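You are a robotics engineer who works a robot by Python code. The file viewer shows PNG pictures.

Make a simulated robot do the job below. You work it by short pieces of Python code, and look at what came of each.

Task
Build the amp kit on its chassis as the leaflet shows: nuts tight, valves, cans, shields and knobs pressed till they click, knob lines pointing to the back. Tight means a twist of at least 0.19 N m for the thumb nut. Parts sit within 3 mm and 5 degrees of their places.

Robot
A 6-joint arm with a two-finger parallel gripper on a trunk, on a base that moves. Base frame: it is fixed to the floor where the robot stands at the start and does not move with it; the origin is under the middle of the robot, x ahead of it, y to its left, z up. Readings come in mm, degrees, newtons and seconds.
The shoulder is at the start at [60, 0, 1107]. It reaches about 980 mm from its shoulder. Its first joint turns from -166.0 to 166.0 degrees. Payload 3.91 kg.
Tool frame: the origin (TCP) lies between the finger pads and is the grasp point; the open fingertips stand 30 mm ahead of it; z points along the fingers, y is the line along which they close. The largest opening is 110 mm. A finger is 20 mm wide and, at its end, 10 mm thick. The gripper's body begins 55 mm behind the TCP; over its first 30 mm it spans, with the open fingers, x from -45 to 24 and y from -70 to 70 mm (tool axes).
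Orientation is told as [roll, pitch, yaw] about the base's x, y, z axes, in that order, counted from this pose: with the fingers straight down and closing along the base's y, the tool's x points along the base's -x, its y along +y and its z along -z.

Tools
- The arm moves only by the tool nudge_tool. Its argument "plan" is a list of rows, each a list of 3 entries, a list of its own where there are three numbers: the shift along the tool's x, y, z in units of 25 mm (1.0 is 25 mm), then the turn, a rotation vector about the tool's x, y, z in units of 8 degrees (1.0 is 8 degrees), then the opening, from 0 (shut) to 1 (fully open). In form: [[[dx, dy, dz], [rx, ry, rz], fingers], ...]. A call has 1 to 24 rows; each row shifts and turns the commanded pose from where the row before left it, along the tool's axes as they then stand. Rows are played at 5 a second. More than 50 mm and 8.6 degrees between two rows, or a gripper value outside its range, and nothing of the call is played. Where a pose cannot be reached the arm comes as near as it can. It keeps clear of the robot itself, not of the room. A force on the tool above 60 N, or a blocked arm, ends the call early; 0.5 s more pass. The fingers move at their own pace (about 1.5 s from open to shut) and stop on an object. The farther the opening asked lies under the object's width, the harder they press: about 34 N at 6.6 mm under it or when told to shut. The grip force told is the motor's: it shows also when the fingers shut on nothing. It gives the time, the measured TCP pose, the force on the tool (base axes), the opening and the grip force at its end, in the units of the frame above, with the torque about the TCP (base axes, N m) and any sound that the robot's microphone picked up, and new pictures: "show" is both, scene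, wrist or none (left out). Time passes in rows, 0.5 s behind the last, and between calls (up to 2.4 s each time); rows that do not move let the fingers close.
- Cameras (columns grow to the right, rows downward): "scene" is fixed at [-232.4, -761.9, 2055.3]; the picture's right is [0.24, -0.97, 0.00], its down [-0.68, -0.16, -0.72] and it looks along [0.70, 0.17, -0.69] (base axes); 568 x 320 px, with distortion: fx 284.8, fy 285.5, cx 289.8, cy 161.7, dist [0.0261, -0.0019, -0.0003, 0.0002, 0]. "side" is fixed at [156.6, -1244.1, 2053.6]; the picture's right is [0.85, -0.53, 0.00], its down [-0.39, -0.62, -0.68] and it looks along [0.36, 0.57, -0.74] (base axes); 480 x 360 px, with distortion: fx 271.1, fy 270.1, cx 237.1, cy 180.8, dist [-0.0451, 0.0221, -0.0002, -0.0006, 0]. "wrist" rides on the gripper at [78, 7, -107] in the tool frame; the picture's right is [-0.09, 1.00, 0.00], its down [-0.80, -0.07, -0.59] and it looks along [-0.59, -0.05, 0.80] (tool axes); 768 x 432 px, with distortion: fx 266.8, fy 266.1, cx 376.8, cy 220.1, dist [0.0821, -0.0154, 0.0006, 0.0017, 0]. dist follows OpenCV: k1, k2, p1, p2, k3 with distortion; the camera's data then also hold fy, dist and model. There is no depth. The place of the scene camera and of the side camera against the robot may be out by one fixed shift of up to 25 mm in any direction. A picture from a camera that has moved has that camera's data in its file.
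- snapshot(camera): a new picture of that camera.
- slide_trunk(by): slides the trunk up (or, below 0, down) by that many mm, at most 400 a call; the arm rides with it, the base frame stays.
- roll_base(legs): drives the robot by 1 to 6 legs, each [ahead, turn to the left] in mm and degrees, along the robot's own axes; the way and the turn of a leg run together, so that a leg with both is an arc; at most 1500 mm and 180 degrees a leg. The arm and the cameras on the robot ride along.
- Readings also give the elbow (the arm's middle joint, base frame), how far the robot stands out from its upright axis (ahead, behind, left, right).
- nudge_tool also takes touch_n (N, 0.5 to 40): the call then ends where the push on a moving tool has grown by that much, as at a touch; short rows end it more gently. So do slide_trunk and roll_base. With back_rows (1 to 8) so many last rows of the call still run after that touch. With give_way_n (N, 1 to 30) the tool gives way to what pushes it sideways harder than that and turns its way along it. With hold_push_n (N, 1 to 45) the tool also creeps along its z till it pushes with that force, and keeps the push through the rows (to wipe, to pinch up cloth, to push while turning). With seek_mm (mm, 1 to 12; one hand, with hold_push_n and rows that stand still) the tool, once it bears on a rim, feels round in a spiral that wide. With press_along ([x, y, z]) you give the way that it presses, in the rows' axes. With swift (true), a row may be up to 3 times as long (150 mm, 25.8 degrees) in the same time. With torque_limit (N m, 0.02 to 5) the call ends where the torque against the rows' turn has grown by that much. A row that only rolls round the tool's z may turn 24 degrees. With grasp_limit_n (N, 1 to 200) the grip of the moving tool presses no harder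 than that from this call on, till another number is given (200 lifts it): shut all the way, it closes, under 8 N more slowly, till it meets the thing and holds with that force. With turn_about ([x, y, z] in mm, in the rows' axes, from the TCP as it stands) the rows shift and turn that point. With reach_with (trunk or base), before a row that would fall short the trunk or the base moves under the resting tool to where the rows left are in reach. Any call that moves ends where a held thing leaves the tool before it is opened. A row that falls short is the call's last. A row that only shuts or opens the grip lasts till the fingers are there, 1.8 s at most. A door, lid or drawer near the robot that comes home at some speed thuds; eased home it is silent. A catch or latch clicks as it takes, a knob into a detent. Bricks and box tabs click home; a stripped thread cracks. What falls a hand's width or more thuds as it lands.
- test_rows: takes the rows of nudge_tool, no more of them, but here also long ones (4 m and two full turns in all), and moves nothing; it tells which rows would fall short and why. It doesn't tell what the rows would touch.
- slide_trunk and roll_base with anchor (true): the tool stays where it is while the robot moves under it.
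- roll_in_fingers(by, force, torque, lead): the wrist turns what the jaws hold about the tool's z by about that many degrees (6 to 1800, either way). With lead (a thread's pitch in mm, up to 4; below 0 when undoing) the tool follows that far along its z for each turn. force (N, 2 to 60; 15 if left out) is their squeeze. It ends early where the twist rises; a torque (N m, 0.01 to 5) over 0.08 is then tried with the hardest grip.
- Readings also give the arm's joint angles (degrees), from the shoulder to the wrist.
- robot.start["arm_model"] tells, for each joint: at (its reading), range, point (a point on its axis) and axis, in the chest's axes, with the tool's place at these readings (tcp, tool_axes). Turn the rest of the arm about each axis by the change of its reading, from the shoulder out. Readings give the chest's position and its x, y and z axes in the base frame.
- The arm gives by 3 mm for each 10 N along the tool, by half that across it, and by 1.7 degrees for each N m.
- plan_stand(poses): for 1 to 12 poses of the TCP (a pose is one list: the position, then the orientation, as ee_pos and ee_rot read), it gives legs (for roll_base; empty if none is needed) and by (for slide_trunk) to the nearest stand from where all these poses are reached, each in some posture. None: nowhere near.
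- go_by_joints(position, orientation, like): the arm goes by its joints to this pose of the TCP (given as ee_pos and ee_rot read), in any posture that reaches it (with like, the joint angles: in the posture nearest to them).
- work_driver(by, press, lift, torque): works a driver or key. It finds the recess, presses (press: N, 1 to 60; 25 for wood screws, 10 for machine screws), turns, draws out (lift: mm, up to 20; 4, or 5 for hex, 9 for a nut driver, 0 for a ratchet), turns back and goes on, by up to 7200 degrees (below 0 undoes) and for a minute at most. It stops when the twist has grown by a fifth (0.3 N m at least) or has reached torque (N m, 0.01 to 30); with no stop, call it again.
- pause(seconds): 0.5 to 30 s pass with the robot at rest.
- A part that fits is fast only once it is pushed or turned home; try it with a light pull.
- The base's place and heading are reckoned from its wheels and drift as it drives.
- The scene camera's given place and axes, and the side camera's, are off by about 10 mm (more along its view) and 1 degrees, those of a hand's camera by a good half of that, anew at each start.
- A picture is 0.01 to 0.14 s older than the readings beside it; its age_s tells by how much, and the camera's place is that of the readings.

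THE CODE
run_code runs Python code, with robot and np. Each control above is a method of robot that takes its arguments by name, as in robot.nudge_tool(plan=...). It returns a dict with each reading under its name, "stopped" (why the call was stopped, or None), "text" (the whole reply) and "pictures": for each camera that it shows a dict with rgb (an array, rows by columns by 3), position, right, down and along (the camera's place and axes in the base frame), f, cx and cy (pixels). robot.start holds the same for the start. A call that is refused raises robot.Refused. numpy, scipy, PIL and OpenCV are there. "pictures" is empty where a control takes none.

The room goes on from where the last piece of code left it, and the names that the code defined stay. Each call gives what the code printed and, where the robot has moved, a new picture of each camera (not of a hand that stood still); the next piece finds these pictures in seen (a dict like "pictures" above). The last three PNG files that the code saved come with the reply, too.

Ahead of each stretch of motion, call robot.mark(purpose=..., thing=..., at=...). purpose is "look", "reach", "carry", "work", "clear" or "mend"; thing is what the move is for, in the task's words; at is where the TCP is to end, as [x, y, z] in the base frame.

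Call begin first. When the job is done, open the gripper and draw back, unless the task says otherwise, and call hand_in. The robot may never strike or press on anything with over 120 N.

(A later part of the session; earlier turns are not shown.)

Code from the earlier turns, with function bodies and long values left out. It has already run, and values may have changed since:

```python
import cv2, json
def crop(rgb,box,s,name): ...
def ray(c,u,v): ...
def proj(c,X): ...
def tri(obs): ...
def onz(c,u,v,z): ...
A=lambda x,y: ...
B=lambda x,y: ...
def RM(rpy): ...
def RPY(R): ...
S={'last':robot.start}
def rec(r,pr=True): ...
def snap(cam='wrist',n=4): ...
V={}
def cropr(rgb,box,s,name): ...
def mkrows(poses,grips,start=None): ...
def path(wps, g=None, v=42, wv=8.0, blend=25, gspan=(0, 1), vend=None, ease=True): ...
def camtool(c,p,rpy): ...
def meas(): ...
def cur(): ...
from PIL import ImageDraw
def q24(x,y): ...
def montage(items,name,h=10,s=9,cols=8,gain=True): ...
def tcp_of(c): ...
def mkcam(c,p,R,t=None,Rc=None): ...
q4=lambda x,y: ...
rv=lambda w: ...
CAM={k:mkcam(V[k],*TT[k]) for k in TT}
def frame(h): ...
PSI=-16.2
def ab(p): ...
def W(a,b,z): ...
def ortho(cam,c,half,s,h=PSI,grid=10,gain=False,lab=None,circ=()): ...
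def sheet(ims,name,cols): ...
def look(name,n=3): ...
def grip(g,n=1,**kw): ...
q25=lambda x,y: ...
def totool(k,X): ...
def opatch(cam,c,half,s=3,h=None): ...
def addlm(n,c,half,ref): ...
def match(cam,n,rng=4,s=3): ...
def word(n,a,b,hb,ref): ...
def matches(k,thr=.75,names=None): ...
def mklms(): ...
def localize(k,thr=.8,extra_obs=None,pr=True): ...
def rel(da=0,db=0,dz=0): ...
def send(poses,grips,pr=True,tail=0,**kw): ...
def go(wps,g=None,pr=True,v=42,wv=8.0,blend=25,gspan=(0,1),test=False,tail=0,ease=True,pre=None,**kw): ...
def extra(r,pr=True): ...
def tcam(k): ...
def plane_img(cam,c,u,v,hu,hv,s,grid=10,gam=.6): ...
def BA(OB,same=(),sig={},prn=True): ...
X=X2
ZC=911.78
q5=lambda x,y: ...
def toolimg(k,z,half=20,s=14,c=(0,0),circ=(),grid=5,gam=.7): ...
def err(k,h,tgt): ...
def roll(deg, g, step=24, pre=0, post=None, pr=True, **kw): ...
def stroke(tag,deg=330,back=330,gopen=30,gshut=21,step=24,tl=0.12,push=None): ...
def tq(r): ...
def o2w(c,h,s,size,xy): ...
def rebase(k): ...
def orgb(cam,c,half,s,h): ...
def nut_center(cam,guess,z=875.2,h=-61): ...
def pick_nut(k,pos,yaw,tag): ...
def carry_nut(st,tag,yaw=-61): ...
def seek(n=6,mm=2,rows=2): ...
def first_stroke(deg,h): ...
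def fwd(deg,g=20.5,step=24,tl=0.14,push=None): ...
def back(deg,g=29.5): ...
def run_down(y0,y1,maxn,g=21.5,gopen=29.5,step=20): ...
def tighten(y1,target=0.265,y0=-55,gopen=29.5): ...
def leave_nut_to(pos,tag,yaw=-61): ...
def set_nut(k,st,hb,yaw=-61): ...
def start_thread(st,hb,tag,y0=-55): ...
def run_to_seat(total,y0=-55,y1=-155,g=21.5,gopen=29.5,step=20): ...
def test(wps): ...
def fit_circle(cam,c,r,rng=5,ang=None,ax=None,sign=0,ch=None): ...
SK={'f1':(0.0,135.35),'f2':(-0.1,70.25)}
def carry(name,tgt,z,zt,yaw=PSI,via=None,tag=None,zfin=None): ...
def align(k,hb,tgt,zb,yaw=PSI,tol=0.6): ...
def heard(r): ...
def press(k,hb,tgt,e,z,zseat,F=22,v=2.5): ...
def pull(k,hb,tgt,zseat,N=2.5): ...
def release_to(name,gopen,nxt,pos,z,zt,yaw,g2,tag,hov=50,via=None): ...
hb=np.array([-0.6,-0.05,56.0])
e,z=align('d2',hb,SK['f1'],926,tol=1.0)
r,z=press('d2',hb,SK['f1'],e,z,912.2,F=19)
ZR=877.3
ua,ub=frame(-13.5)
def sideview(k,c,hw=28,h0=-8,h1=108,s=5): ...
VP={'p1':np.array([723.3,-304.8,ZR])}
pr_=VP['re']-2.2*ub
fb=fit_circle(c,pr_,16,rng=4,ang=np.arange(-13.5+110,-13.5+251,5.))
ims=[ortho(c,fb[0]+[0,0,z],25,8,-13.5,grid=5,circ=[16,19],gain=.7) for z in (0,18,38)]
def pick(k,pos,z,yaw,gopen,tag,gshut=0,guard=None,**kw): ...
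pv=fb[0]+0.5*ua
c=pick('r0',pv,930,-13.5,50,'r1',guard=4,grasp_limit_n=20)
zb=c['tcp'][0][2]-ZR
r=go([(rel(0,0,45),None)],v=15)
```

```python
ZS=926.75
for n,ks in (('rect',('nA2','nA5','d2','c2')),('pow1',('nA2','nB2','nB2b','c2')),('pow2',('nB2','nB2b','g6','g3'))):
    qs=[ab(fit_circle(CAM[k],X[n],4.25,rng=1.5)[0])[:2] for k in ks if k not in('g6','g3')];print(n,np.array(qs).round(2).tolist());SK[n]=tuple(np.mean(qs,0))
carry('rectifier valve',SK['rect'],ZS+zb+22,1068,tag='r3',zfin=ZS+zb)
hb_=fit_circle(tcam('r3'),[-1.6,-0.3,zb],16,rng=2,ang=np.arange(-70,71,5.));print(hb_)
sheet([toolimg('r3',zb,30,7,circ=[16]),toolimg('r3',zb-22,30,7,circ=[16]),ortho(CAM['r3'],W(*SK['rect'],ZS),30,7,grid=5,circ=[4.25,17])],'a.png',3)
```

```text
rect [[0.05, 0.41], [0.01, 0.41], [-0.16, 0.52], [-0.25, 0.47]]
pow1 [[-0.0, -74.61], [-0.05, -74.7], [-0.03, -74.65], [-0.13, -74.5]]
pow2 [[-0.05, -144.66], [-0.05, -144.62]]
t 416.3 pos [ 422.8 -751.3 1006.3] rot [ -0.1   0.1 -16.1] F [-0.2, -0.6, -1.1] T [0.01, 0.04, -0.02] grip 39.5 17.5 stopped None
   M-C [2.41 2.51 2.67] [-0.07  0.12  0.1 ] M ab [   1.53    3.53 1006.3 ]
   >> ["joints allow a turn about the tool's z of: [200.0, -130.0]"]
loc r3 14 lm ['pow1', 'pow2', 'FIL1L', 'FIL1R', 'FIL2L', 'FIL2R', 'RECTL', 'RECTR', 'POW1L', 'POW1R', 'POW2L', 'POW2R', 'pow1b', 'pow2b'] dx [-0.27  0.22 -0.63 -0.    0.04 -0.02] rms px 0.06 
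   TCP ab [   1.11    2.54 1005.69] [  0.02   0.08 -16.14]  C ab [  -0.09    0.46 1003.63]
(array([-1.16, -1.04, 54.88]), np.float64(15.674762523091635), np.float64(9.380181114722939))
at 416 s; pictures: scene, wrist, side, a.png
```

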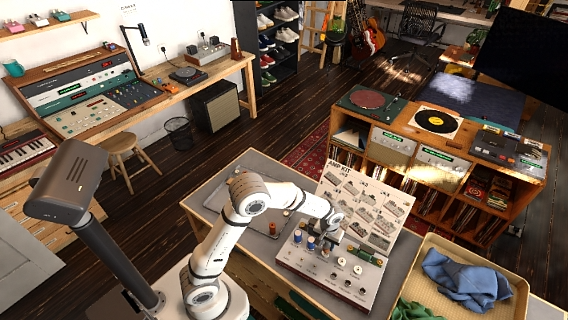

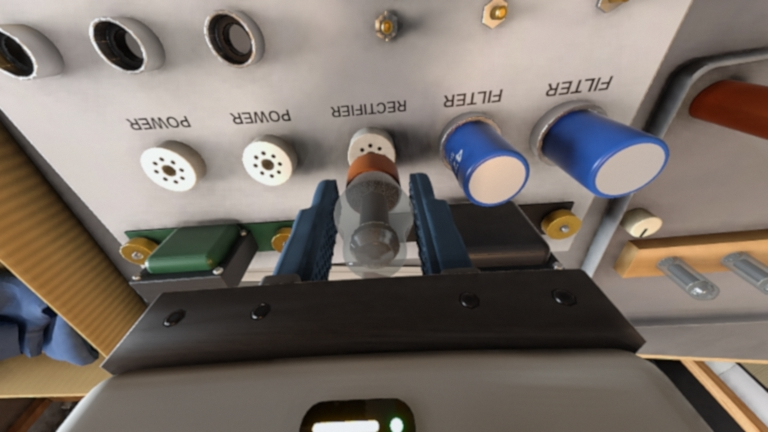

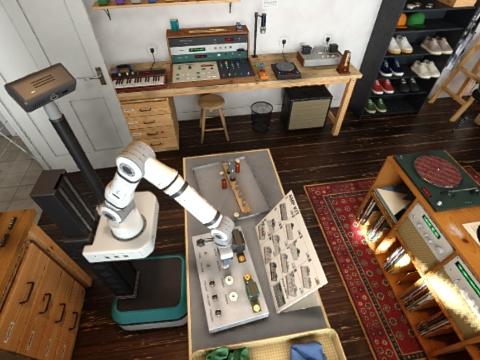

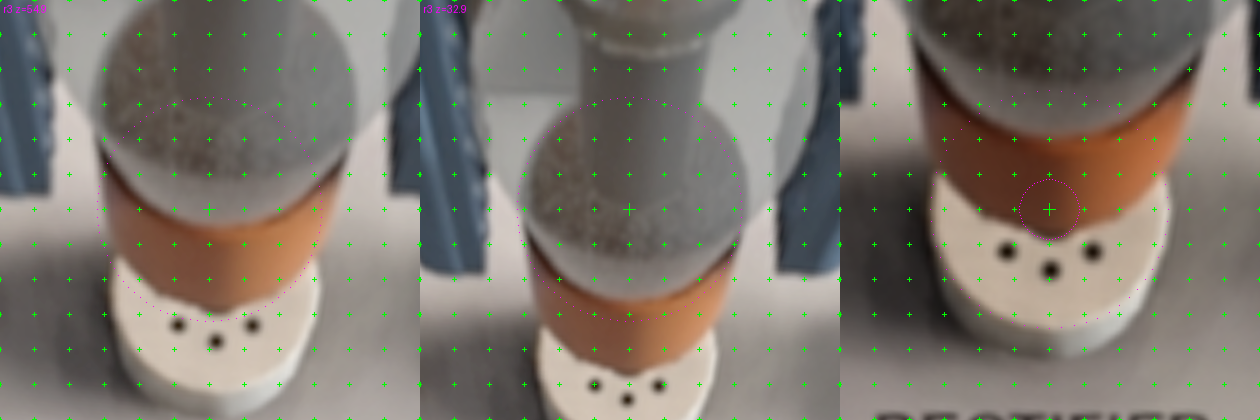

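```python
hb=np.array([-0.9,-1.2,zb])
e,z=align('r3',hb,SK['rect'],ZS+17,tol=1.0)
robot.mark(purpose='work',thing='rectifier valve',at=W(*SK['rect'],ZS+zb).tolist())
r=go([(rel(e[0],e[1],-1),None),(rel(e[0],e[1],ZS-z-1),None)],v=2.5,ease=False,blend=0,touch_n=6)
look('r4');localize('r4',pr=False);e,z=err('r4',hb,SK['rect'])
sheet([toolimg('r4',zb,30,7,circ=[16]),toolimg('r4',zb-22,30,7,circ=[16])],'a.png',2)
```

```text
tilt [  0.01   0.08 -16.13]
   part at [ -1.27   1.18 943.56] err [ 1.19 -0.72]
   part at [ -0.41   0.23 943.32] err [0.33 0.23]
t 419.1 pos [ 419.9 -752.   988.2] rot [  0.6  -0.1 -16.2] F [1.3, 2.5, -3.8] T [0.18, -0.13, -0.01] grip 39.5 18.1 stopped stopped in row 7: the force on the tool changed by as much as was asked; the commanded pose now lies on the row's line, as far along as the tool got
   M-C [-1.28  1.3   0.  ] [ 0.55 -0.26  0.  ] M ab [ -1.06   2.05 988.2 ]
   >> ["joints allow a turn about the tool's z of: [210.0, -130.0]"]
   part at [ -0.41   0.26 933.34] err [0.32 0.19]
at 419 s; pictures: scene, wrist, side, a.png
```

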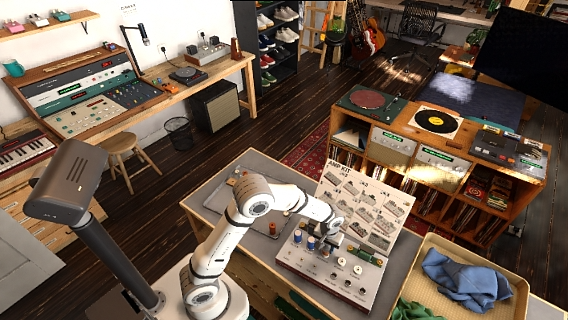

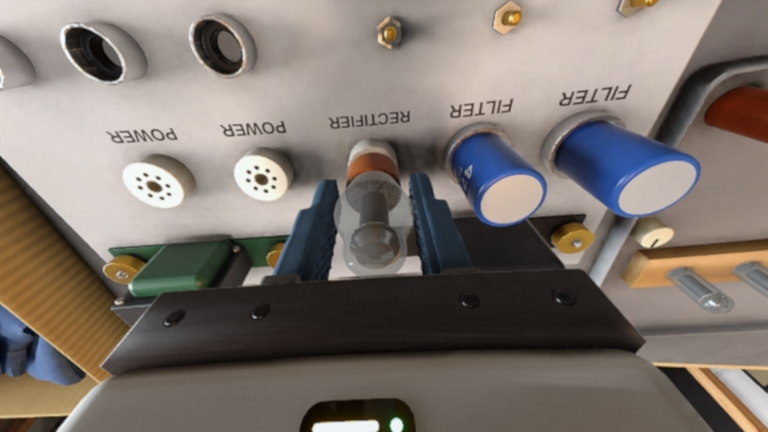

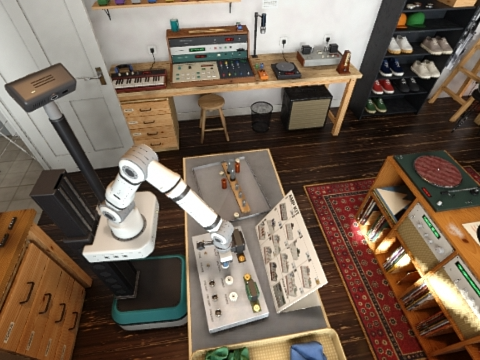

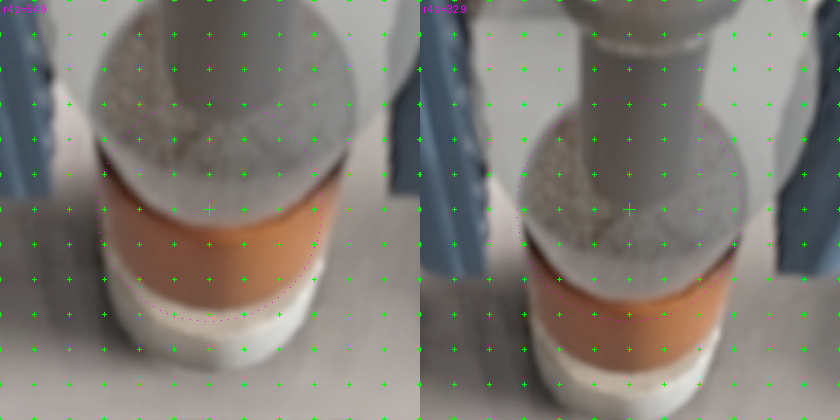

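```python
r,z=press('r4',hb,SK['rect'],np.zeros(2),z,ZS-1.4,F=18,v=2)
sheet([toolimg('r4b',zb,30,7,circ=[16]),toolimg('r4b',zb-22,30,7,circ=[16])],'a.png',2)
```

```text
press: F [1.8, 2.3, 14.3] T [0.15, -0.1, 0.02] ['heard: snap'] None
   part at [ -0.5   -0.07 925.46] err [0.41 0.52]
at 421 s; pictures: scene, wrist, side, a.png
```

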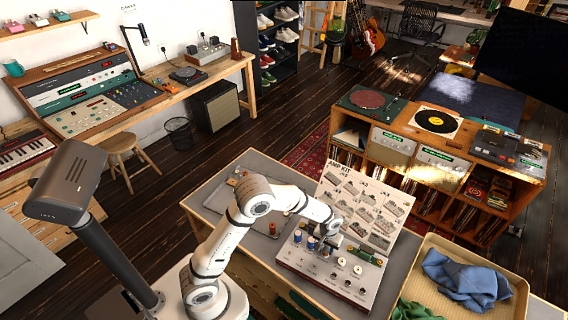

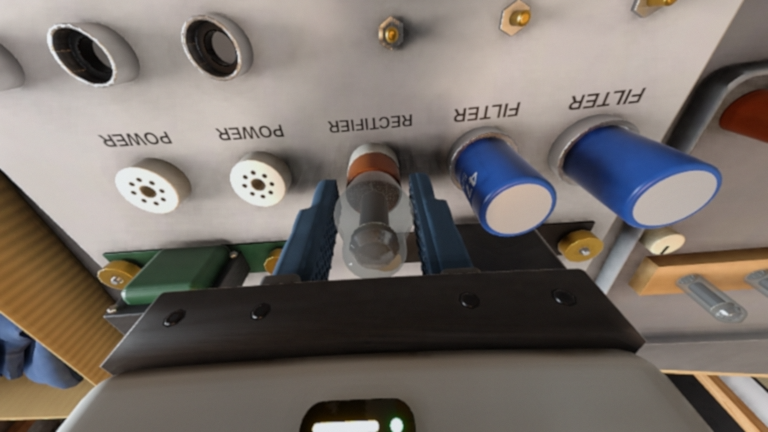

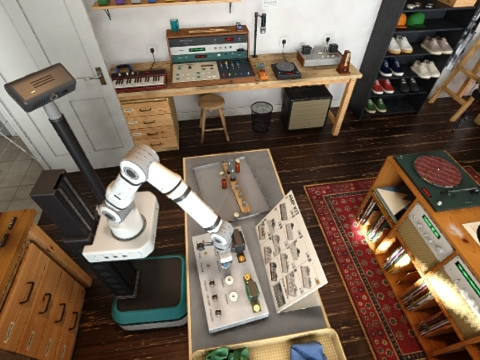

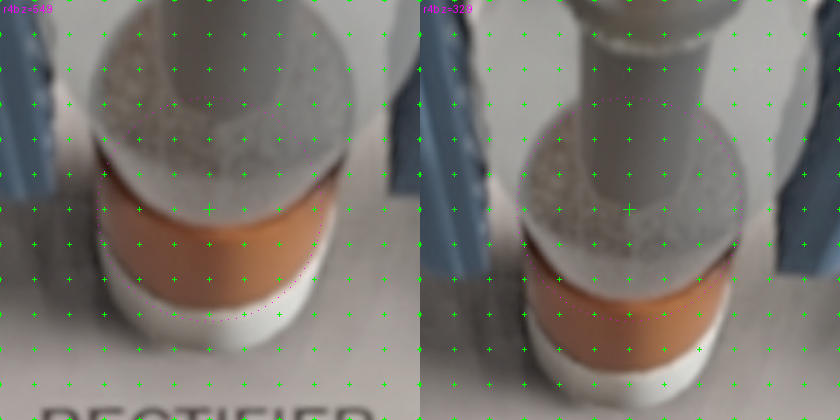

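```python
r,dz=pull('r4',hb,SK['rect'],z)
assert dz<0.8 and not heard(r)
release_to('rectifier valve',50,'power valve',VP['p1'],945,1055,-13.5,44,'p0',hov=62)
def near_arc(cam,c,r,w=70,rng=3):
    d=cam['position']-np.array(c);h=np.degrees(np.arctan2(d[1],d[0]));return fit_circle(cam,c,r,rng=rng,ang=np.arange(h-w,h+w+1,5.))
ZR=878.0
f=near_arc(CAM['p0'],np.r_[VP['p1'][:2],ZR],15.8);print(f,CAM['p0']['tcp'][0])
sheet([ortho(CAM['p0'],f[0]+[0,0,z],25,7,-13.5,grid=5,circ=[16],gain=.7) for z in (0,22)],'a.png',2)
```

```text
part at [ -0.5   -0.08 925.45] err [0.41 0.54]
pull: up 6.4 ['mean force: [-0.69, 2.24, 0.57]'] rose -0.0
t 422.8 pos [ 419.5 -752.2  980.8] rot [ -0.2   0.  -16.1] F [-0.4, -0.4, 0.0] T [0.0, 0.01, -0.02] grip 50.1 0.2 stopped None
   >> ['mean force: [-0.16, 0.66, 0.44]', "joints allow a turn about the tool's z of: [210.0, -130.0]"]
t 426.8 pos [ 722.6 -307.2 1008.2] rot [  0.4   0.1 -13.5] F [0.4, -0.5, 0.8] T [0.02, -0.02, 0.01] grip 44.6 0.0 stopped None
   M-C [ 0.68 -1.02  1.2 ] [ 0.41  0.   -0.  ] M ab [ 165.52  513.64 1008.2 ]
   >> ["joints allow a turn about the tool's z of: [150.0, -190.0]"]
(array([ 721.65, -307.09,  878.  ]), np.float64(15.79862627717824), np.float64(6.96003785527937)) [ 722.8  -307.56 1008.23]
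at 427 s; pictures: scene, wrist, side, a.png
```

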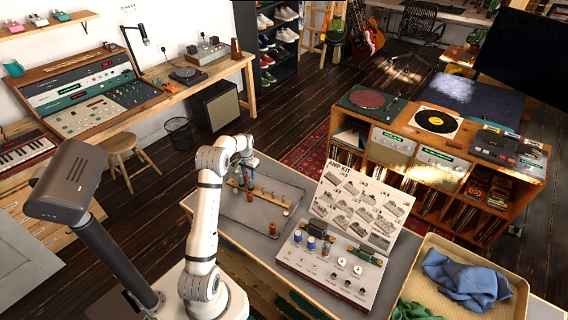

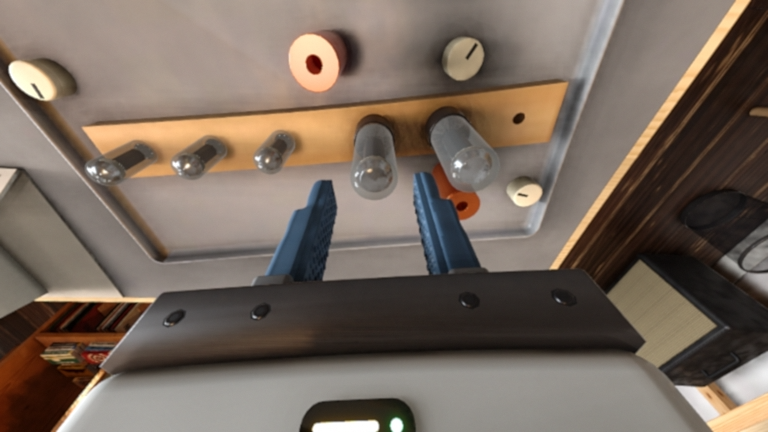

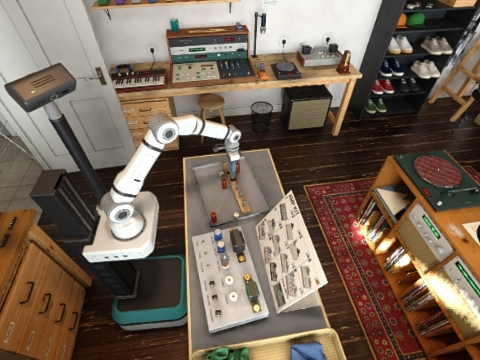

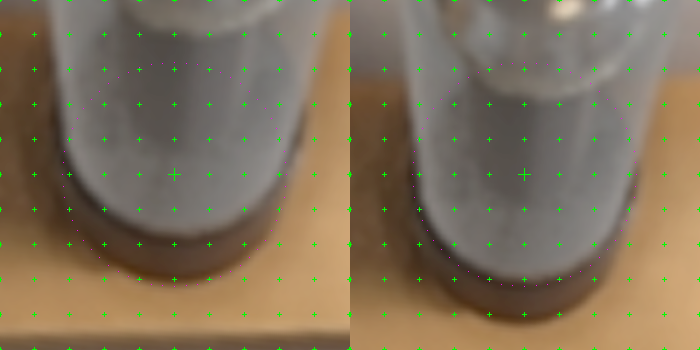

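```python
def pull(k,hb,tgt,zseat,N=2.8):
    F=S['last']['contact_force'][2];tot=0
    for i in range(2):
        dz=(F+N)/2.55;tot+=dz
        r=go([(rel(0,0,dz),None)],v=4,tail=2,pr=False)
        m=[l for l in r['text'].split('\n') if l.startswith(('mean force','heard'))]
        F=json.loads(m[0].split(':')[1])[2]
        if F<-1.2 or heard(r): break
    look(k+'p');localize(k+'p',pr=False);e,z=err(k+'p',hb,tgt);print('pull: up %.1f'%tot,m,'rose %.1f'%(z-zseat));return r,z-zseat
def pick(k,pos,z,yaw,gopen,tag,gshut=0,meas_fn=None,tol=1.3,**kw):
    rebase(k);tg=np.r_[pos[:2],z];zc=S['C'][0][2]
    r=go([(np.r_[pos[:2],zc-12],[0,0,yaw]),(tg,None)],g=gopen/110,v=16,blend=4,pr=False)
    if r['stopped']: raise Exception(r['stopped'])
    c=look(tag+'o')
    if meas_fn:
        q=meas_fn(c);d=q-c['tcp'][0];d[2]=0;print('   off before closing',d,'z',c['tcp'][0][2])
        if tol<np.linalg.norm(d)<5: go([(S['C'][0]+d,None)],pr=False)
    r=grip(gshut,**kw);return look(tag)
def power_valve(k,pv,sk,tag):
    c=pick(k,pv,945,-13.5,44,tag+'1',meas_fn=lambda c:near_arc(c,pv,15.8)[0])
    zb=c['tcp'][0][2]-ZR
    p=S['C'][0];tg=W(*SK[sk],ZS+zb+22)
    robot.mark(purpose='carry',thing='power valve',at=W(*SK[sk],ZS+zb).tolist())
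    r=go([(np.r_[p[:2],p[2]+60],None),(np.r_[p[:2]*.85+tg[:2]*.15,1100],None),(np.r_[tg[:2],1100],[0,0,PSI]),(tg,None)],blend=22)
    look(tag+'2');localize(tag+'2',pr=False)
    hb_=fit_circle(tcam(tag+'2'),[0,0,zb],15.8,rng=3,ang=np.arange(-70,71,5.));print(hb_)
    sheet([toolimg(tag+'2',zb,25,7,circ=[15.8]),toolimg(tag+'2',zb-22,25,7,circ=[15])],'a.png',2);return hb_[0]
hb=power_valve('p0',f[0],'pow2','p')
```

```text
off before closing [0.93 1.69 0.  ] z 945.3256764065773
t 429.9 pos [ 722.4 -304.4  943.1] rot [  0.   -0.2 -13.5] F [-0.3, 0.5, 0.9] T [0.04, 0.0, 0.02] grip 28.6 18.1 stopped None
   >> ['mean force: [0.12, 0.05, 0.13]', "joints allow a turn about the tool's z of: [150.0, -190.0]"]
t 434.8 pos [ 378.3 -892.1 1017.4] rot [ -0.3   0.  -15.9] F [-0.3, -0.1, -0.8] T [-0.05, -0.02, 0.01] grip 28.6 18.7 stopped None
   M-C [-1.65  1.05  2.72] [-0.29  0.08  0.3 ] M ab [  -1.92 -144.09 1017.4 ]
   >> ["joints allow a turn about the tool's z of: [220.0, -120.0]"]
(array([ 0.51, -0.1 , 65.93]), np.float64(15.444120175249555), np.float64(11.342026871109788))
at 435 s; pictures: scene, wrist, side, a.png
```

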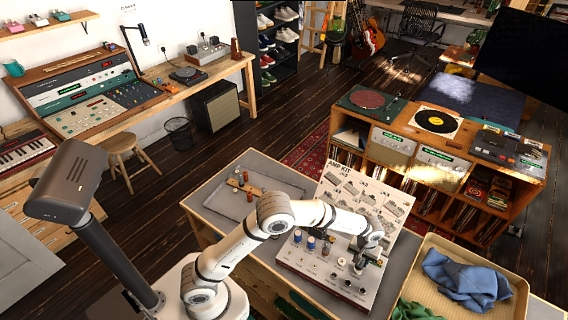

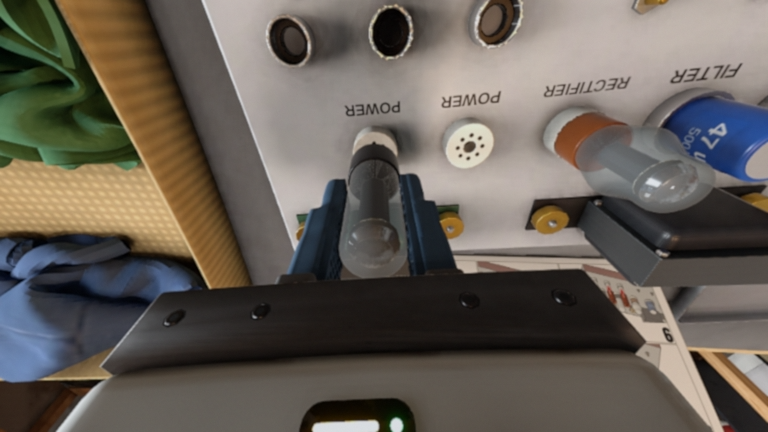

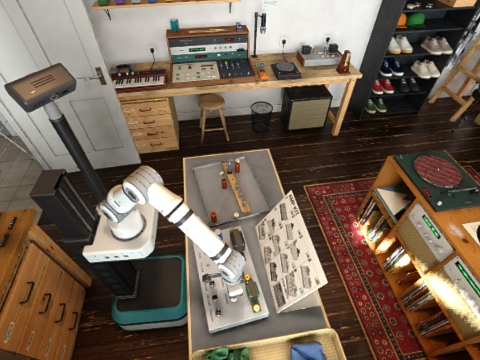

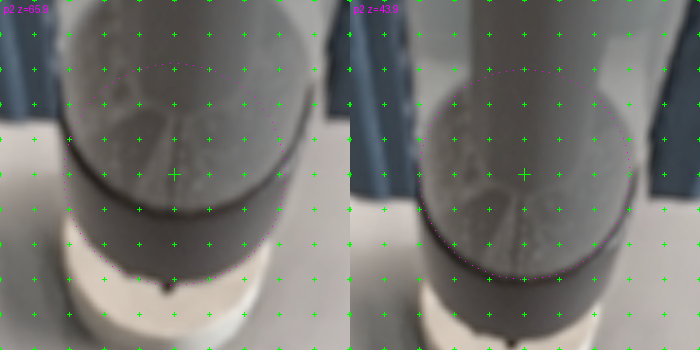

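```python
def plug(k,hb,tgt,name,zhover,zin,zseat,F=17,guard=7,yaw=PSI,tol=1.0):
    e,z=align(k,hb,tgt,zhover,yaw=yaw,tol=tol)
    robot.mark(purpose='work',thing=name,at=W(*tgt,zseat+hb[2]).tolist())
    r=go([(rel(e[0],e[1],-1),None),(rel(e[0],e[1],zin-z),None)],v=3,ease=False,blend=0,touch_n=guard,pr=False)
    look(k+'i');localize(k+'i',pr=False);e,z=err(k+'i',hb,tgt);print('   entry F',r['contact_force'],r['stopped'],heard(r))
    if z>zin+2.5: print('NOT ENTERED');return False
    r,z=press(k,hb,tgt,np.zeros(2),z,zseat,F=F,v=2.5)
    if not heard(r): print('NO CLICK');return False
    r,dz=pull(k,hb,tgt,z);return dz<0.8 and not heard(r)
ok=plug('p2',hb,SK['pow2'],'power valve',ZS+17,ZS+7,ZS-0.7);print(ok)
if ok:
    release_to('power valve',42,'power valve',VP['p2'],945,1075,-13.5,44,'q0',hov=62)
    f=near_arc(CAM['q0'],np.r_[VP['p2'][:2],ZR],15.8);print(f)
```

```text
tilt [ -0.04  -0.28 -16.47]
   part at [   0.77 -144.25  943.04] err [-0.82 -0.39]
   part at [  -1.25 -144.6   936.16] err [ 1.2  -0.04]
   entry F [-0.9, 1.1, 5.5] None []
press: F [-1.3, 4.0, 20.6] T [0.22, 0.1, -0.01] ['heard: snap'] None
   part at [  -1.12 -144.79  927.03] err [1.07 0.14]
   part at [  -1.05 -144.78  927.02] err [1.   0.14]
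pull: up 11.2 ['mean force: [-2.73, 1.99, -1.81]'] rose -0.0
True
t 440.9 pos [ 381.4 -893.4  994.6] rot [  0.   -0.1 -16.6] F [0.4, 0.2, -0.1] T [-0.02, -0.01, -0.04] grip 42.0 0.1 stopped None
   >> ['mean force: [-0.59, 0.72, -0.29]', "joints allow a turn about the tool's z of: [220.0, -120.0]"]
t 445.9 pos [ 736.1 -246.7 1006. ] rot [  0.   -0.1 -13.7] F [0.2, -0.1, 0.5] T [0.0, 0.01, 0.0] grip 43.9 0.0 stopped None
   M-C [ 0.5   0.77 -1.  ] [-0.02 -0.1  -0.2 ] M ab [ 161.61  575.51 1006.  ]
   >> ["joints allow a turn about the tool's z of: [140.0, -190.0]"]
(array([ 735.47, -247.54,  878.  ]), np.float64(15.866096598641533), np.float64(7.354276890303457))
at 446 s; pictures: scene, wrist, side
```

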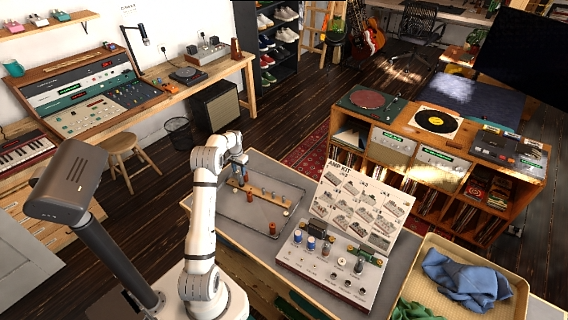

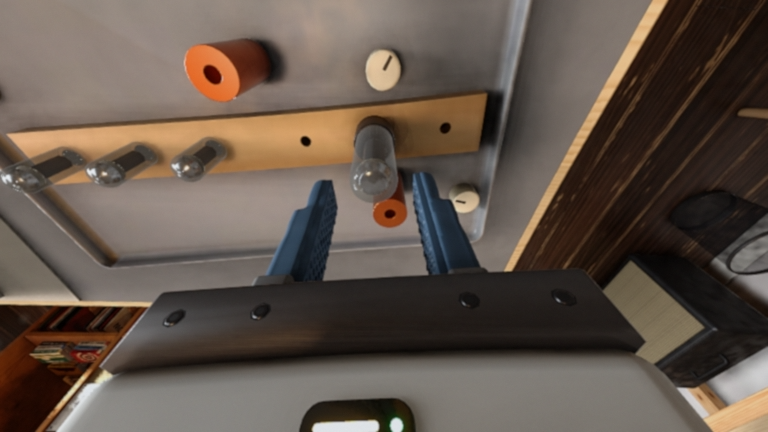

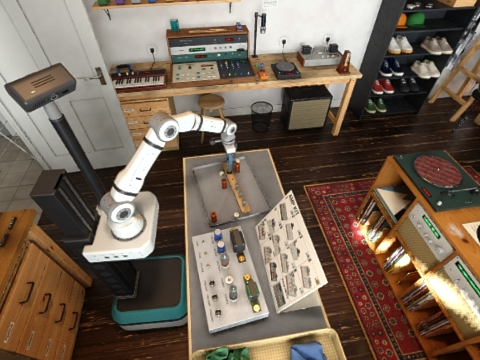

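```python
hb=power_valve('q0',f[0],'pow1','q')
hb[0]-=0.7
if np.linalg.norm(hb[:2])<3:
    ok=plug('q2',hb,SK['pow1'],'power valve',ZS+17,ZS+7,ZS-0.3,F=15);print(ok)
# the preamp sockets and valves, from stored pictures
for b in (-70,-130,-190):
    print(b,[(k,ab(f_[0])[:2].round(1).tolist(),round(f_[1],1)) for k in ('A','p2','r3','r4b','nB2') for f_ in [fit_circle(CAM[k],W(-73.2,b,927.3),11.6,rng=2)] if (proj(CAM[k],W(-85,b,927))[0]>2).all()])
sheet([ortho(CAM[k],W(-73.2,b,z),18,9,grid=5,circ=[11.3,13],gain=.45,lab=k+str(z)) for k,b,z in (('A',-70,927.3),('A',-70,919),('A',-70,912),('p2',-190,927.3),('r4b',-70,927.3))],'b.png',5)
```

```text
off before closing [0.6  0.81 0.  ] z 944.560709314398
t 448.6 pos [ 734.6 -248.6  944.5] rot [  0.    0.  -13.7] F [-0.1, 0.6, -0.2] T [-0.03, -0.01, 0.0] grip 28.8 18.2 stopped None
   >> ['mean force: [-0.14, 0.42, 0.11]', "joints allow a turn about the tool's z of: [140.0, -190.0]"]
t 453.5 pos [ 399.6 -826.  1016.5] rot [  0.1   0.  -16.1] F [0.0, 0.2, -0.5] T [0.01, 0.0, -0.01] grip 28.8 17.7 stopped None
   M-C [ 0.12 -0.09  0.7 ] [ 0.1  -0.03  0.1 ] M ab [   0.09  -74.67 1016.5 ]
   >> ["joints allow a turn about the tool's z of: [210.0, -130.0]"]
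(array([-0.49,  0.19, 67.05]), np.float64(15.468612507373894), np.float64(7.180012096715299))
   tilt [  0.19   0.01 -16.03]
   part at [ -0.4  -74.53 943.23] err [ 0.35 -0.09]
   part at [ -0.23 -74.49 936.39] err [ 0.18 -0.13]
   entry F [-0.7, 0.4, 3.5] None []
NOT ENTERED
False
-70 [('A', [-72.6, -71.0], np.float64(11.7)), ('r3', [-72.1, -69.8], np.float64(11.0)), ('r4b', [-72.1, -69.8], np.float64(11.0))]
-130 [('A', [-72.6, -128.4], np.float64(11.7)), ('p2', [-72.6, -128.6], np.float64(11.7)), ('r3', [-72.2, -128.8], np.float64(11.6)), ('r4b', [-72.3, -128.9], np.float64(11.5)), ('nB2', [-72.0, -130.1], np.float64(11.1))]
-190 [('A', [-72.2, -188.6], np.float64(11.7)), ('p2', [-72.3, -190.0], np.float64(11.0)), ('nB2', [-72.1, -190.3], np.float64(11.0))]
at 455 s; pictures: scene, wrist, side, a.png, b.png
```

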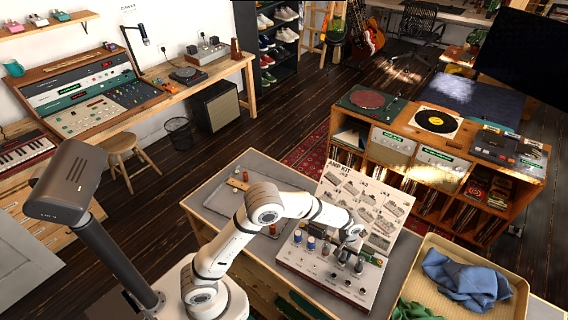

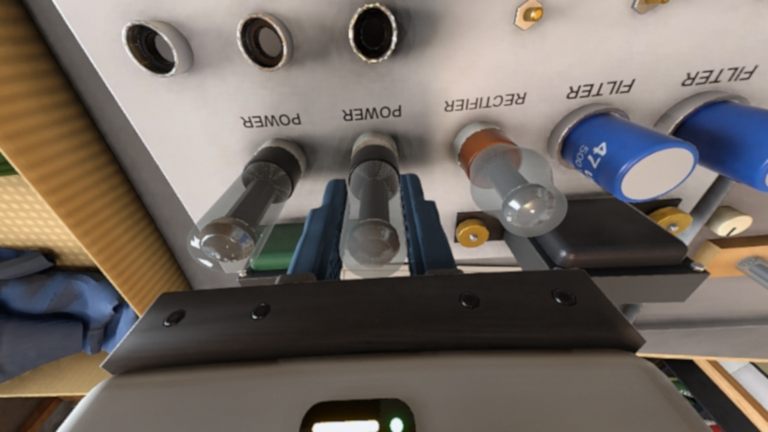

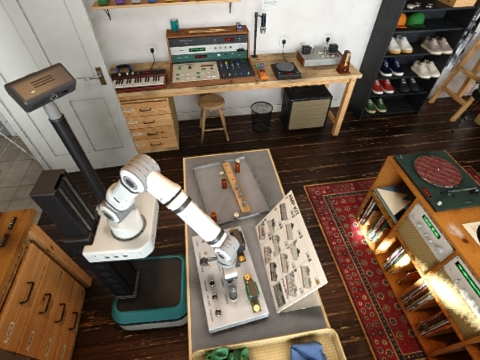

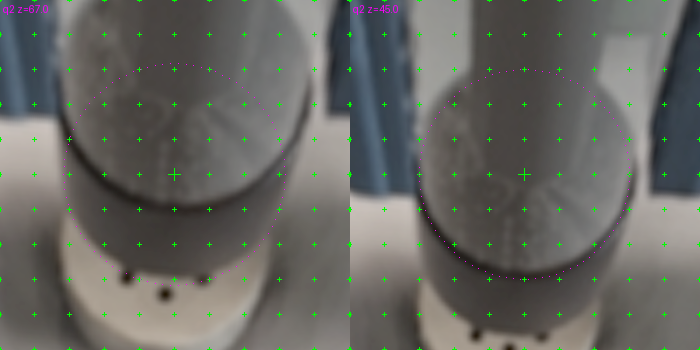

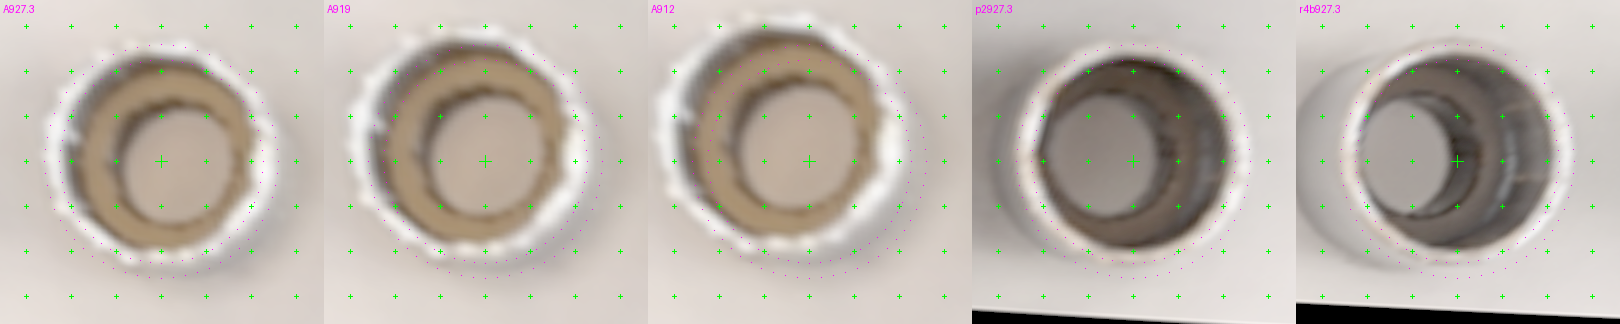

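```python
def finish(k,hb,tgt,z,zseat,F):
    r,z=press(k,hb,tgt,np.zeros(2),z,zseat,F=F,v=2.5)
    if not heard(r): print('NO CLICK');return False
    r,dz=pull(k,hb,tgt,z);return dz<0.8 and not heard(r)
ok=finish('q2',hb,SK['pow1'],936.39,ZS-0.3,16);print(ok)
for n,xy in (('v1',(281,140)),('v2',(215,148)),('v3',(140,153))):
    VP[n]=onz(CAM['p0'],*xy,ZR);print(n,VP[n])
sheet([ortho(CAM[k],VP[n],22,6,-13.5,grid=5,circ=[10],lab=n+k,gain=.7) for k in ('p0','c0') for n in ('v1','v2','v3')],'a.png',6)
sheet([sideview(k,VP[n],hw=20,h0=-10,h1=60,s=6) for n,k in (('v1','q0'),('v1','nA0'),('v2','nA0'),('v2','m2'),('v3','m5'),('v3','n0'))],'b.png',6)
```

```text
press: F [-0.9, 2.0, 21.1] T [0.09, 0.09, 0.0] ['heard: snap'] None
   part at [ -0.29 -74.41 926.82] err [ 0.24 -0.2 ]
   part at [ -0.25 -74.43 926.81] err [ 0.2  -0.18]
pull: up 10.6 ['mean force: [-0.78, 0.72, -5.02]'] rose -0.0
True
v1 [ 702.71 -385.89  878.  ]
v2 [ 692.08 -443.65  878.  ]
v3 [ 677.49 -506.1   878.  ]
at 459 s; pictures: scene, wrist, side, a.png, b.png
```

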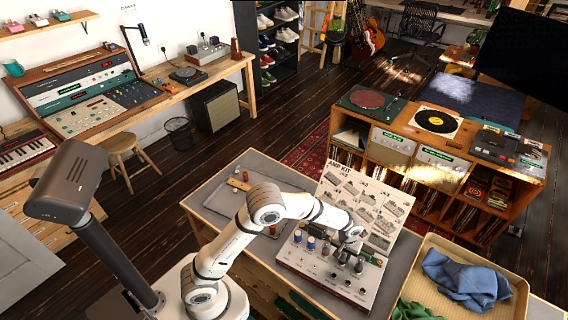

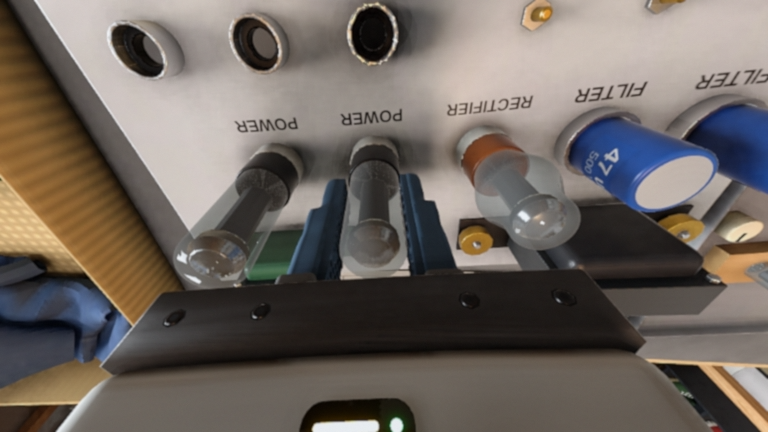

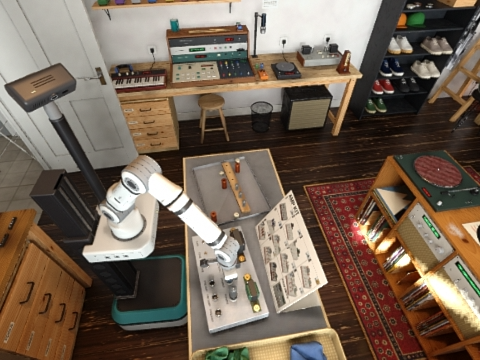

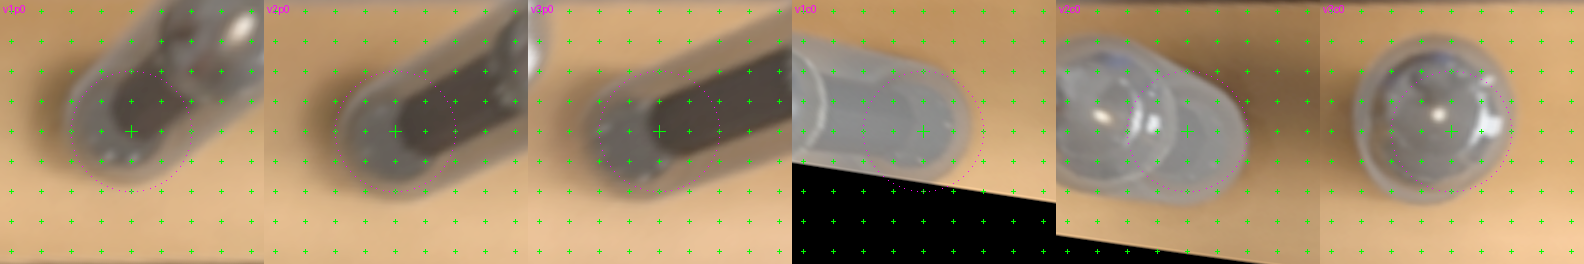

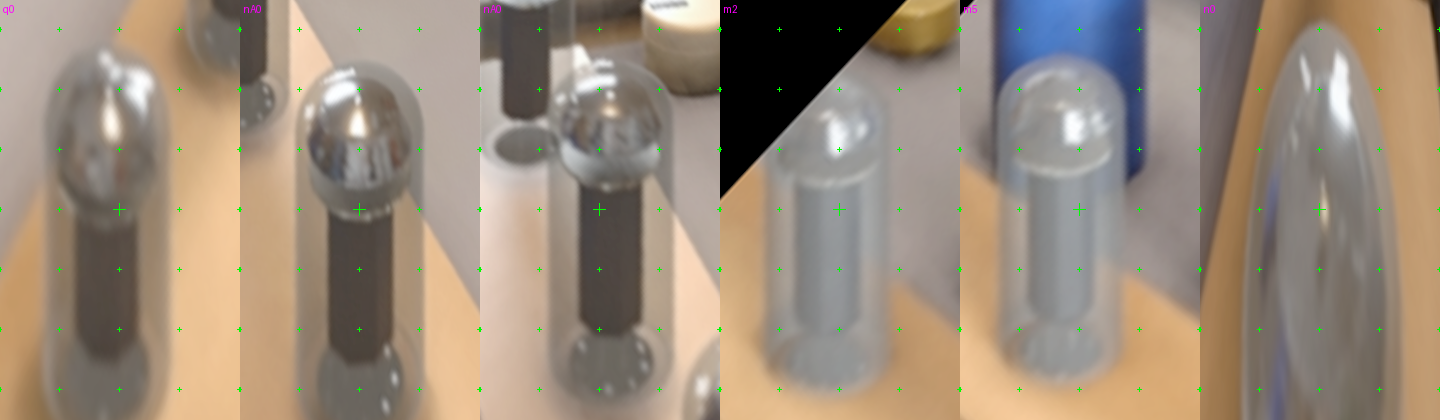

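```python
VP['v1']=np.array([704.5,-385.0,ZR]);VP['v2']=np.array([690.5,-443.3,ZR]);VP['v3']=np.array([676.6,-502.3,ZR])
release_to('power valve',42,'preamp valve',VP['v3'],922,1075,-13.5,36,'u0',hov=45)
c=CAM['u0'];f=near_arc(c,VP['v3'],10.4,w=80);f2=fit_circle(c,VP['v3'],6.7,rng=3);print(f,f2,c['tcp'][0])
sheet([ortho(c,VP['v3']+[0,0,z],20,9,-13.5,grid=5,circ=[6.7,10.5],gain=True) for z in (0,36.5)],'a.png',2)
```

```text
t 460.6 pos [ 398.  -825.   993.6] rot [  0.1   0.  -16. ] F [0.2, -0.3, -0.6] T [-0.03, -0.01, 0.0] grip 41.9 0.0 stopped None
   >> ['mean force: [-0.31, 0.5, -0.71]', "joints allow a turn about the tool's z of: [210.0, -130.0]"]
t 464.2 pos [ 678.1 -503.9  965.7] rot [ -0.1  -0.1 -13.8] F [0.0, 0.4, -0.1] T [0.03, -0.01, 0.01] grip 35.8 0.2 stopped None
   M-C [ 1.5 -1.6 -1.3] [-0.12 -0.07 -0.3 ] M ab [177.67 312.34 965.7 ]
   >> ["joints allow a turn about the tool's z of: [170.0, -170.0]"]
(array([ 678.28, -500.9 ,  878.  ]), np.float64(10.801909382823817), np.float64(5.376655477814641)) (array([ 678.34, -498.87,  878.  ]), np.float64(7.069401634405478), np.float64(4.264889064151043)) [ 678.21 -504.    966.93]
at 464 s; pictures: scene, wrist, side, a.png
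```

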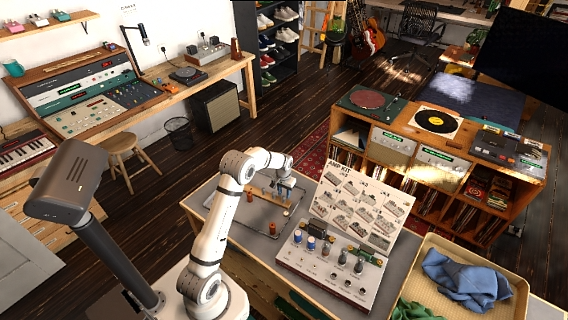

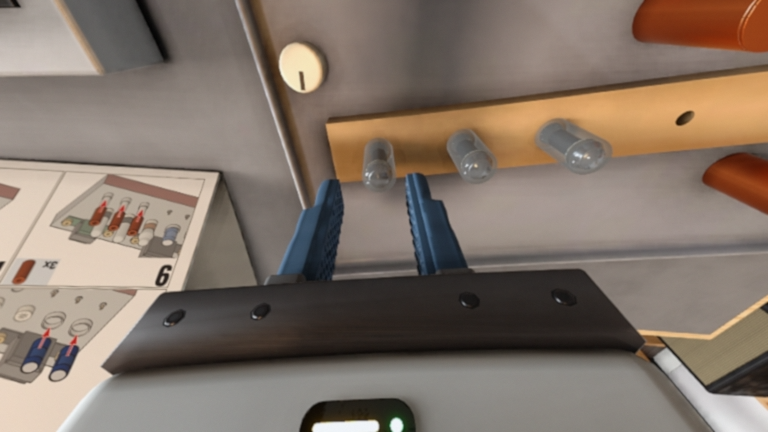

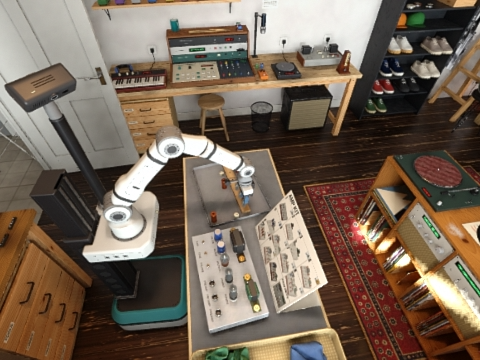

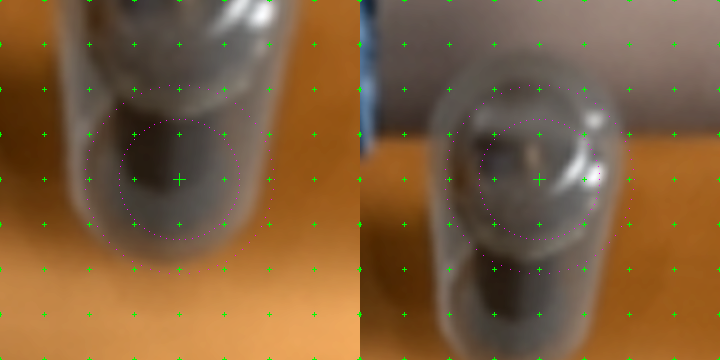

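```python
def glass_arc(cam,c,r=10.4):
    d=cam['position']-np.array(c);h=np.degrees(np.arctan2(d[1],d[0]));return fit_circle(cam,c,r,rng=3,ang=np.arange(h-85,h+86,5.),ch=[-1,0,1])
for n,b,ks in (('pre1',-70,('r3','r4b','q2b','q2')),('pre2',-130,('r3','r4b','q2b','q2','p2')),('pre3',-190,('p2','q2','q2b','nB2'))):
    qs=[]
    for k in ks:
        f_=fit_circle(CAM[k],W(-72.3,b,927.3),10.7,rng=2,ch=[-1,-1,-1]);qs.append(np.r_[ab(f_[0])[:2],f_[1]])
    print(n,np.array(qs).round(2).tolist());SK[n]=tuple(np.median(qs,0)[:2])
def front_carry(name,tgt,z,zt,tag,zfin,yaw=PSI,bvia=215):
    p=S['C'][0];tg=W(*tgt,z)
    robot.mark(purpose='carry',thing=name,at=W(*tgt,zfin).tolist())
    r=go([(np.r_[p[:2],zt],None),(W(-75,bvia,zt),[0,0,yaw]),(np.r_[tg[:2],zt],None),(tg,None)],blend=22)
    look(tag);return localize(tag,pr=False)
def preamp(k,pv,sk,tag):
    c=pick(k,pv,922,-13.5,34,tag+'1',meas_fn=lambda c:glass_arc(c,pv)[0])
    zb=c['tcp'][0][2]-ZR;h=totool(tag+'1',glass_arc(c,pv)[0]);print('in hand',h)
    front_carry('preamp valve',SK[sk],927.3+zb+16,1010,tag+'2',919+zb)
    sheet([toolimg(tag+'1',zb,18,9,circ=[10.5]),toolimg(tag+'2',zb,18,9,circ=[10.5]),toolimg(tag+'2',zb-36.5,18,9,circ=[10.5])],'a.png',3);return h
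f=glass_arc(CAM['u0'],VP['v3']);print(f)
hb=preamp('u0',f[0],'pre3','u')
```

```text
pre1 [[-72.13, -69.77, 11.02], [-72.14, -69.76, 11.03], [-72.13, -69.68, 10.92], [-72.18, -69.74, 10.83]]
pre2 [[-72.16, -129.88, 10.97], [-72.17, -129.91, 11.0], [-72.19, -129.79, 11.0], [-72.19, -129.85, 10.96], [-72.15, -129.75, 10.85]]
pre3 [[-72.25, -189.95, 10.94], [-72.21, -189.96, 10.98], [-72.22, -189.97, 11.0], [-72.11, -190.29, 10.91]]
(array([ 677.97, -500.86,  878.  ]), np.float64(10.587109361014296), np.float64(5.000215978564081))
   off before closing [-0.2   0.19  0.  ] z 922.1927714318515
t 466.6 pos [ 677.9 -501.1  922.1] rot [ -0.3  -0.1 -13.5] F [-0.1, -1.3, 1.1] T [0.02, -0.01, 0.0] grip 20.1 20.1 stopped None
   >> ['mean force: [0.01, -0.2, 0.38]', "joints allow a turn about the tool's z of: [170.0, -170.0]"]
in hand [ 0.53 -0.21 44.3 ]
t 471.1 pos [ 297.9 -918.9  989.4] rot [ -0.4  -0.1 -16.2] F [1.2, -0.4, 1.0] T [0.0, -0.02, 0.03] grip 20.1 19.5 stopped None
   M-C [-0.11 -2.36  1.8 ] [-0.41  0.02 -0.  ] M ab [ -71.66 -192.26  989.4 ]
   >> ["joints allow a turn about the tool's z of: [220.0, -110.0]"]
at 471 s; pictures: scene, wrist, side, a.png
```

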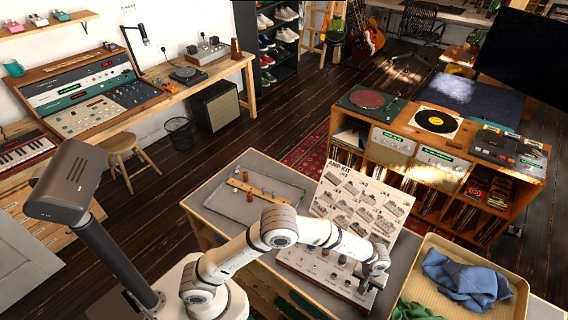

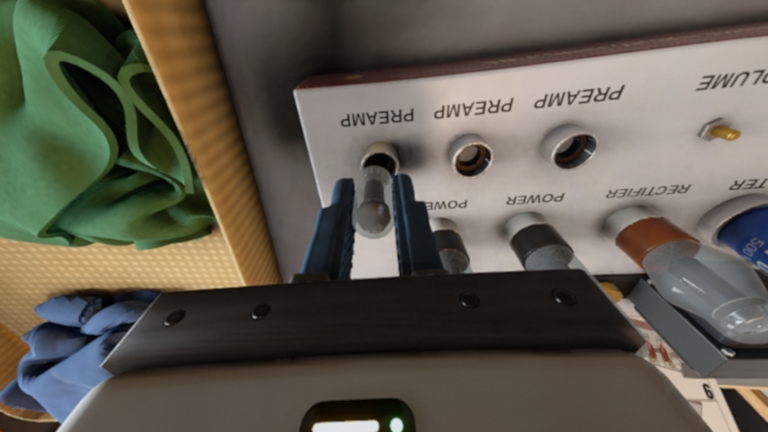

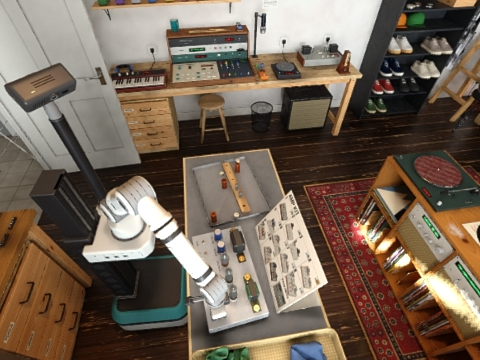

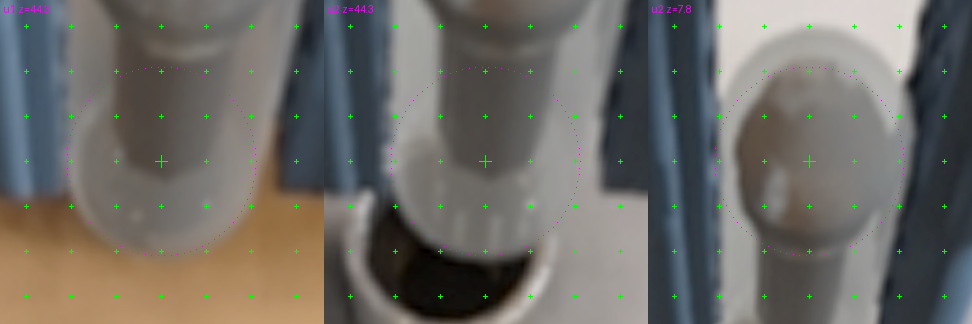

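```python
def enter(k,hb,tgt,name,zhover,zin,zfin,guard=6,yaw=PSI,tol=0.8):
    e,z=align(k,hb,tgt,zhover,yaw=yaw,tol=tol)
    robot.mark(purpose='work',thing=name,at=W(*tgt,zfin+hb[2]).tolist())
    r=go([(rel(e[0],e[1],-0.7),None),(rel(e[0],e[1],zin-z),None)],v=3,ease=False,blend=0,touch_n=guard,pr=False)
    look(k+'i');localize(k+'i',pr=False);e,z=err(k+'i',hb,tgt);print('   entry F',r['contact_force'],r['stopped'],heard(r));return r,z
hb=np.array([0.4,-0.15,44.3])
r,z=enter('u2',hb,SK['pre3'],'preamp valve',930.5,921,919)
```

```text
tilt [  0.04   0.21 -16.22]
   part at [ -72.04 -188.98  931.25] err [-0.17 -0.99]
   part at [ -71.57 -190.05  931.01] err [-0.64  0.09]
   part at [ -71.96 -189.62  924.14] err [-0.25 -0.34]
   entry F [0.4, -2.5, -1.4] stopped in row 4: the force on the tool changed by as much as was asked; the commanded pose now lies on the row's line, as far along as the tool got []
at 474 s; pictures: scene, wrist, side
```

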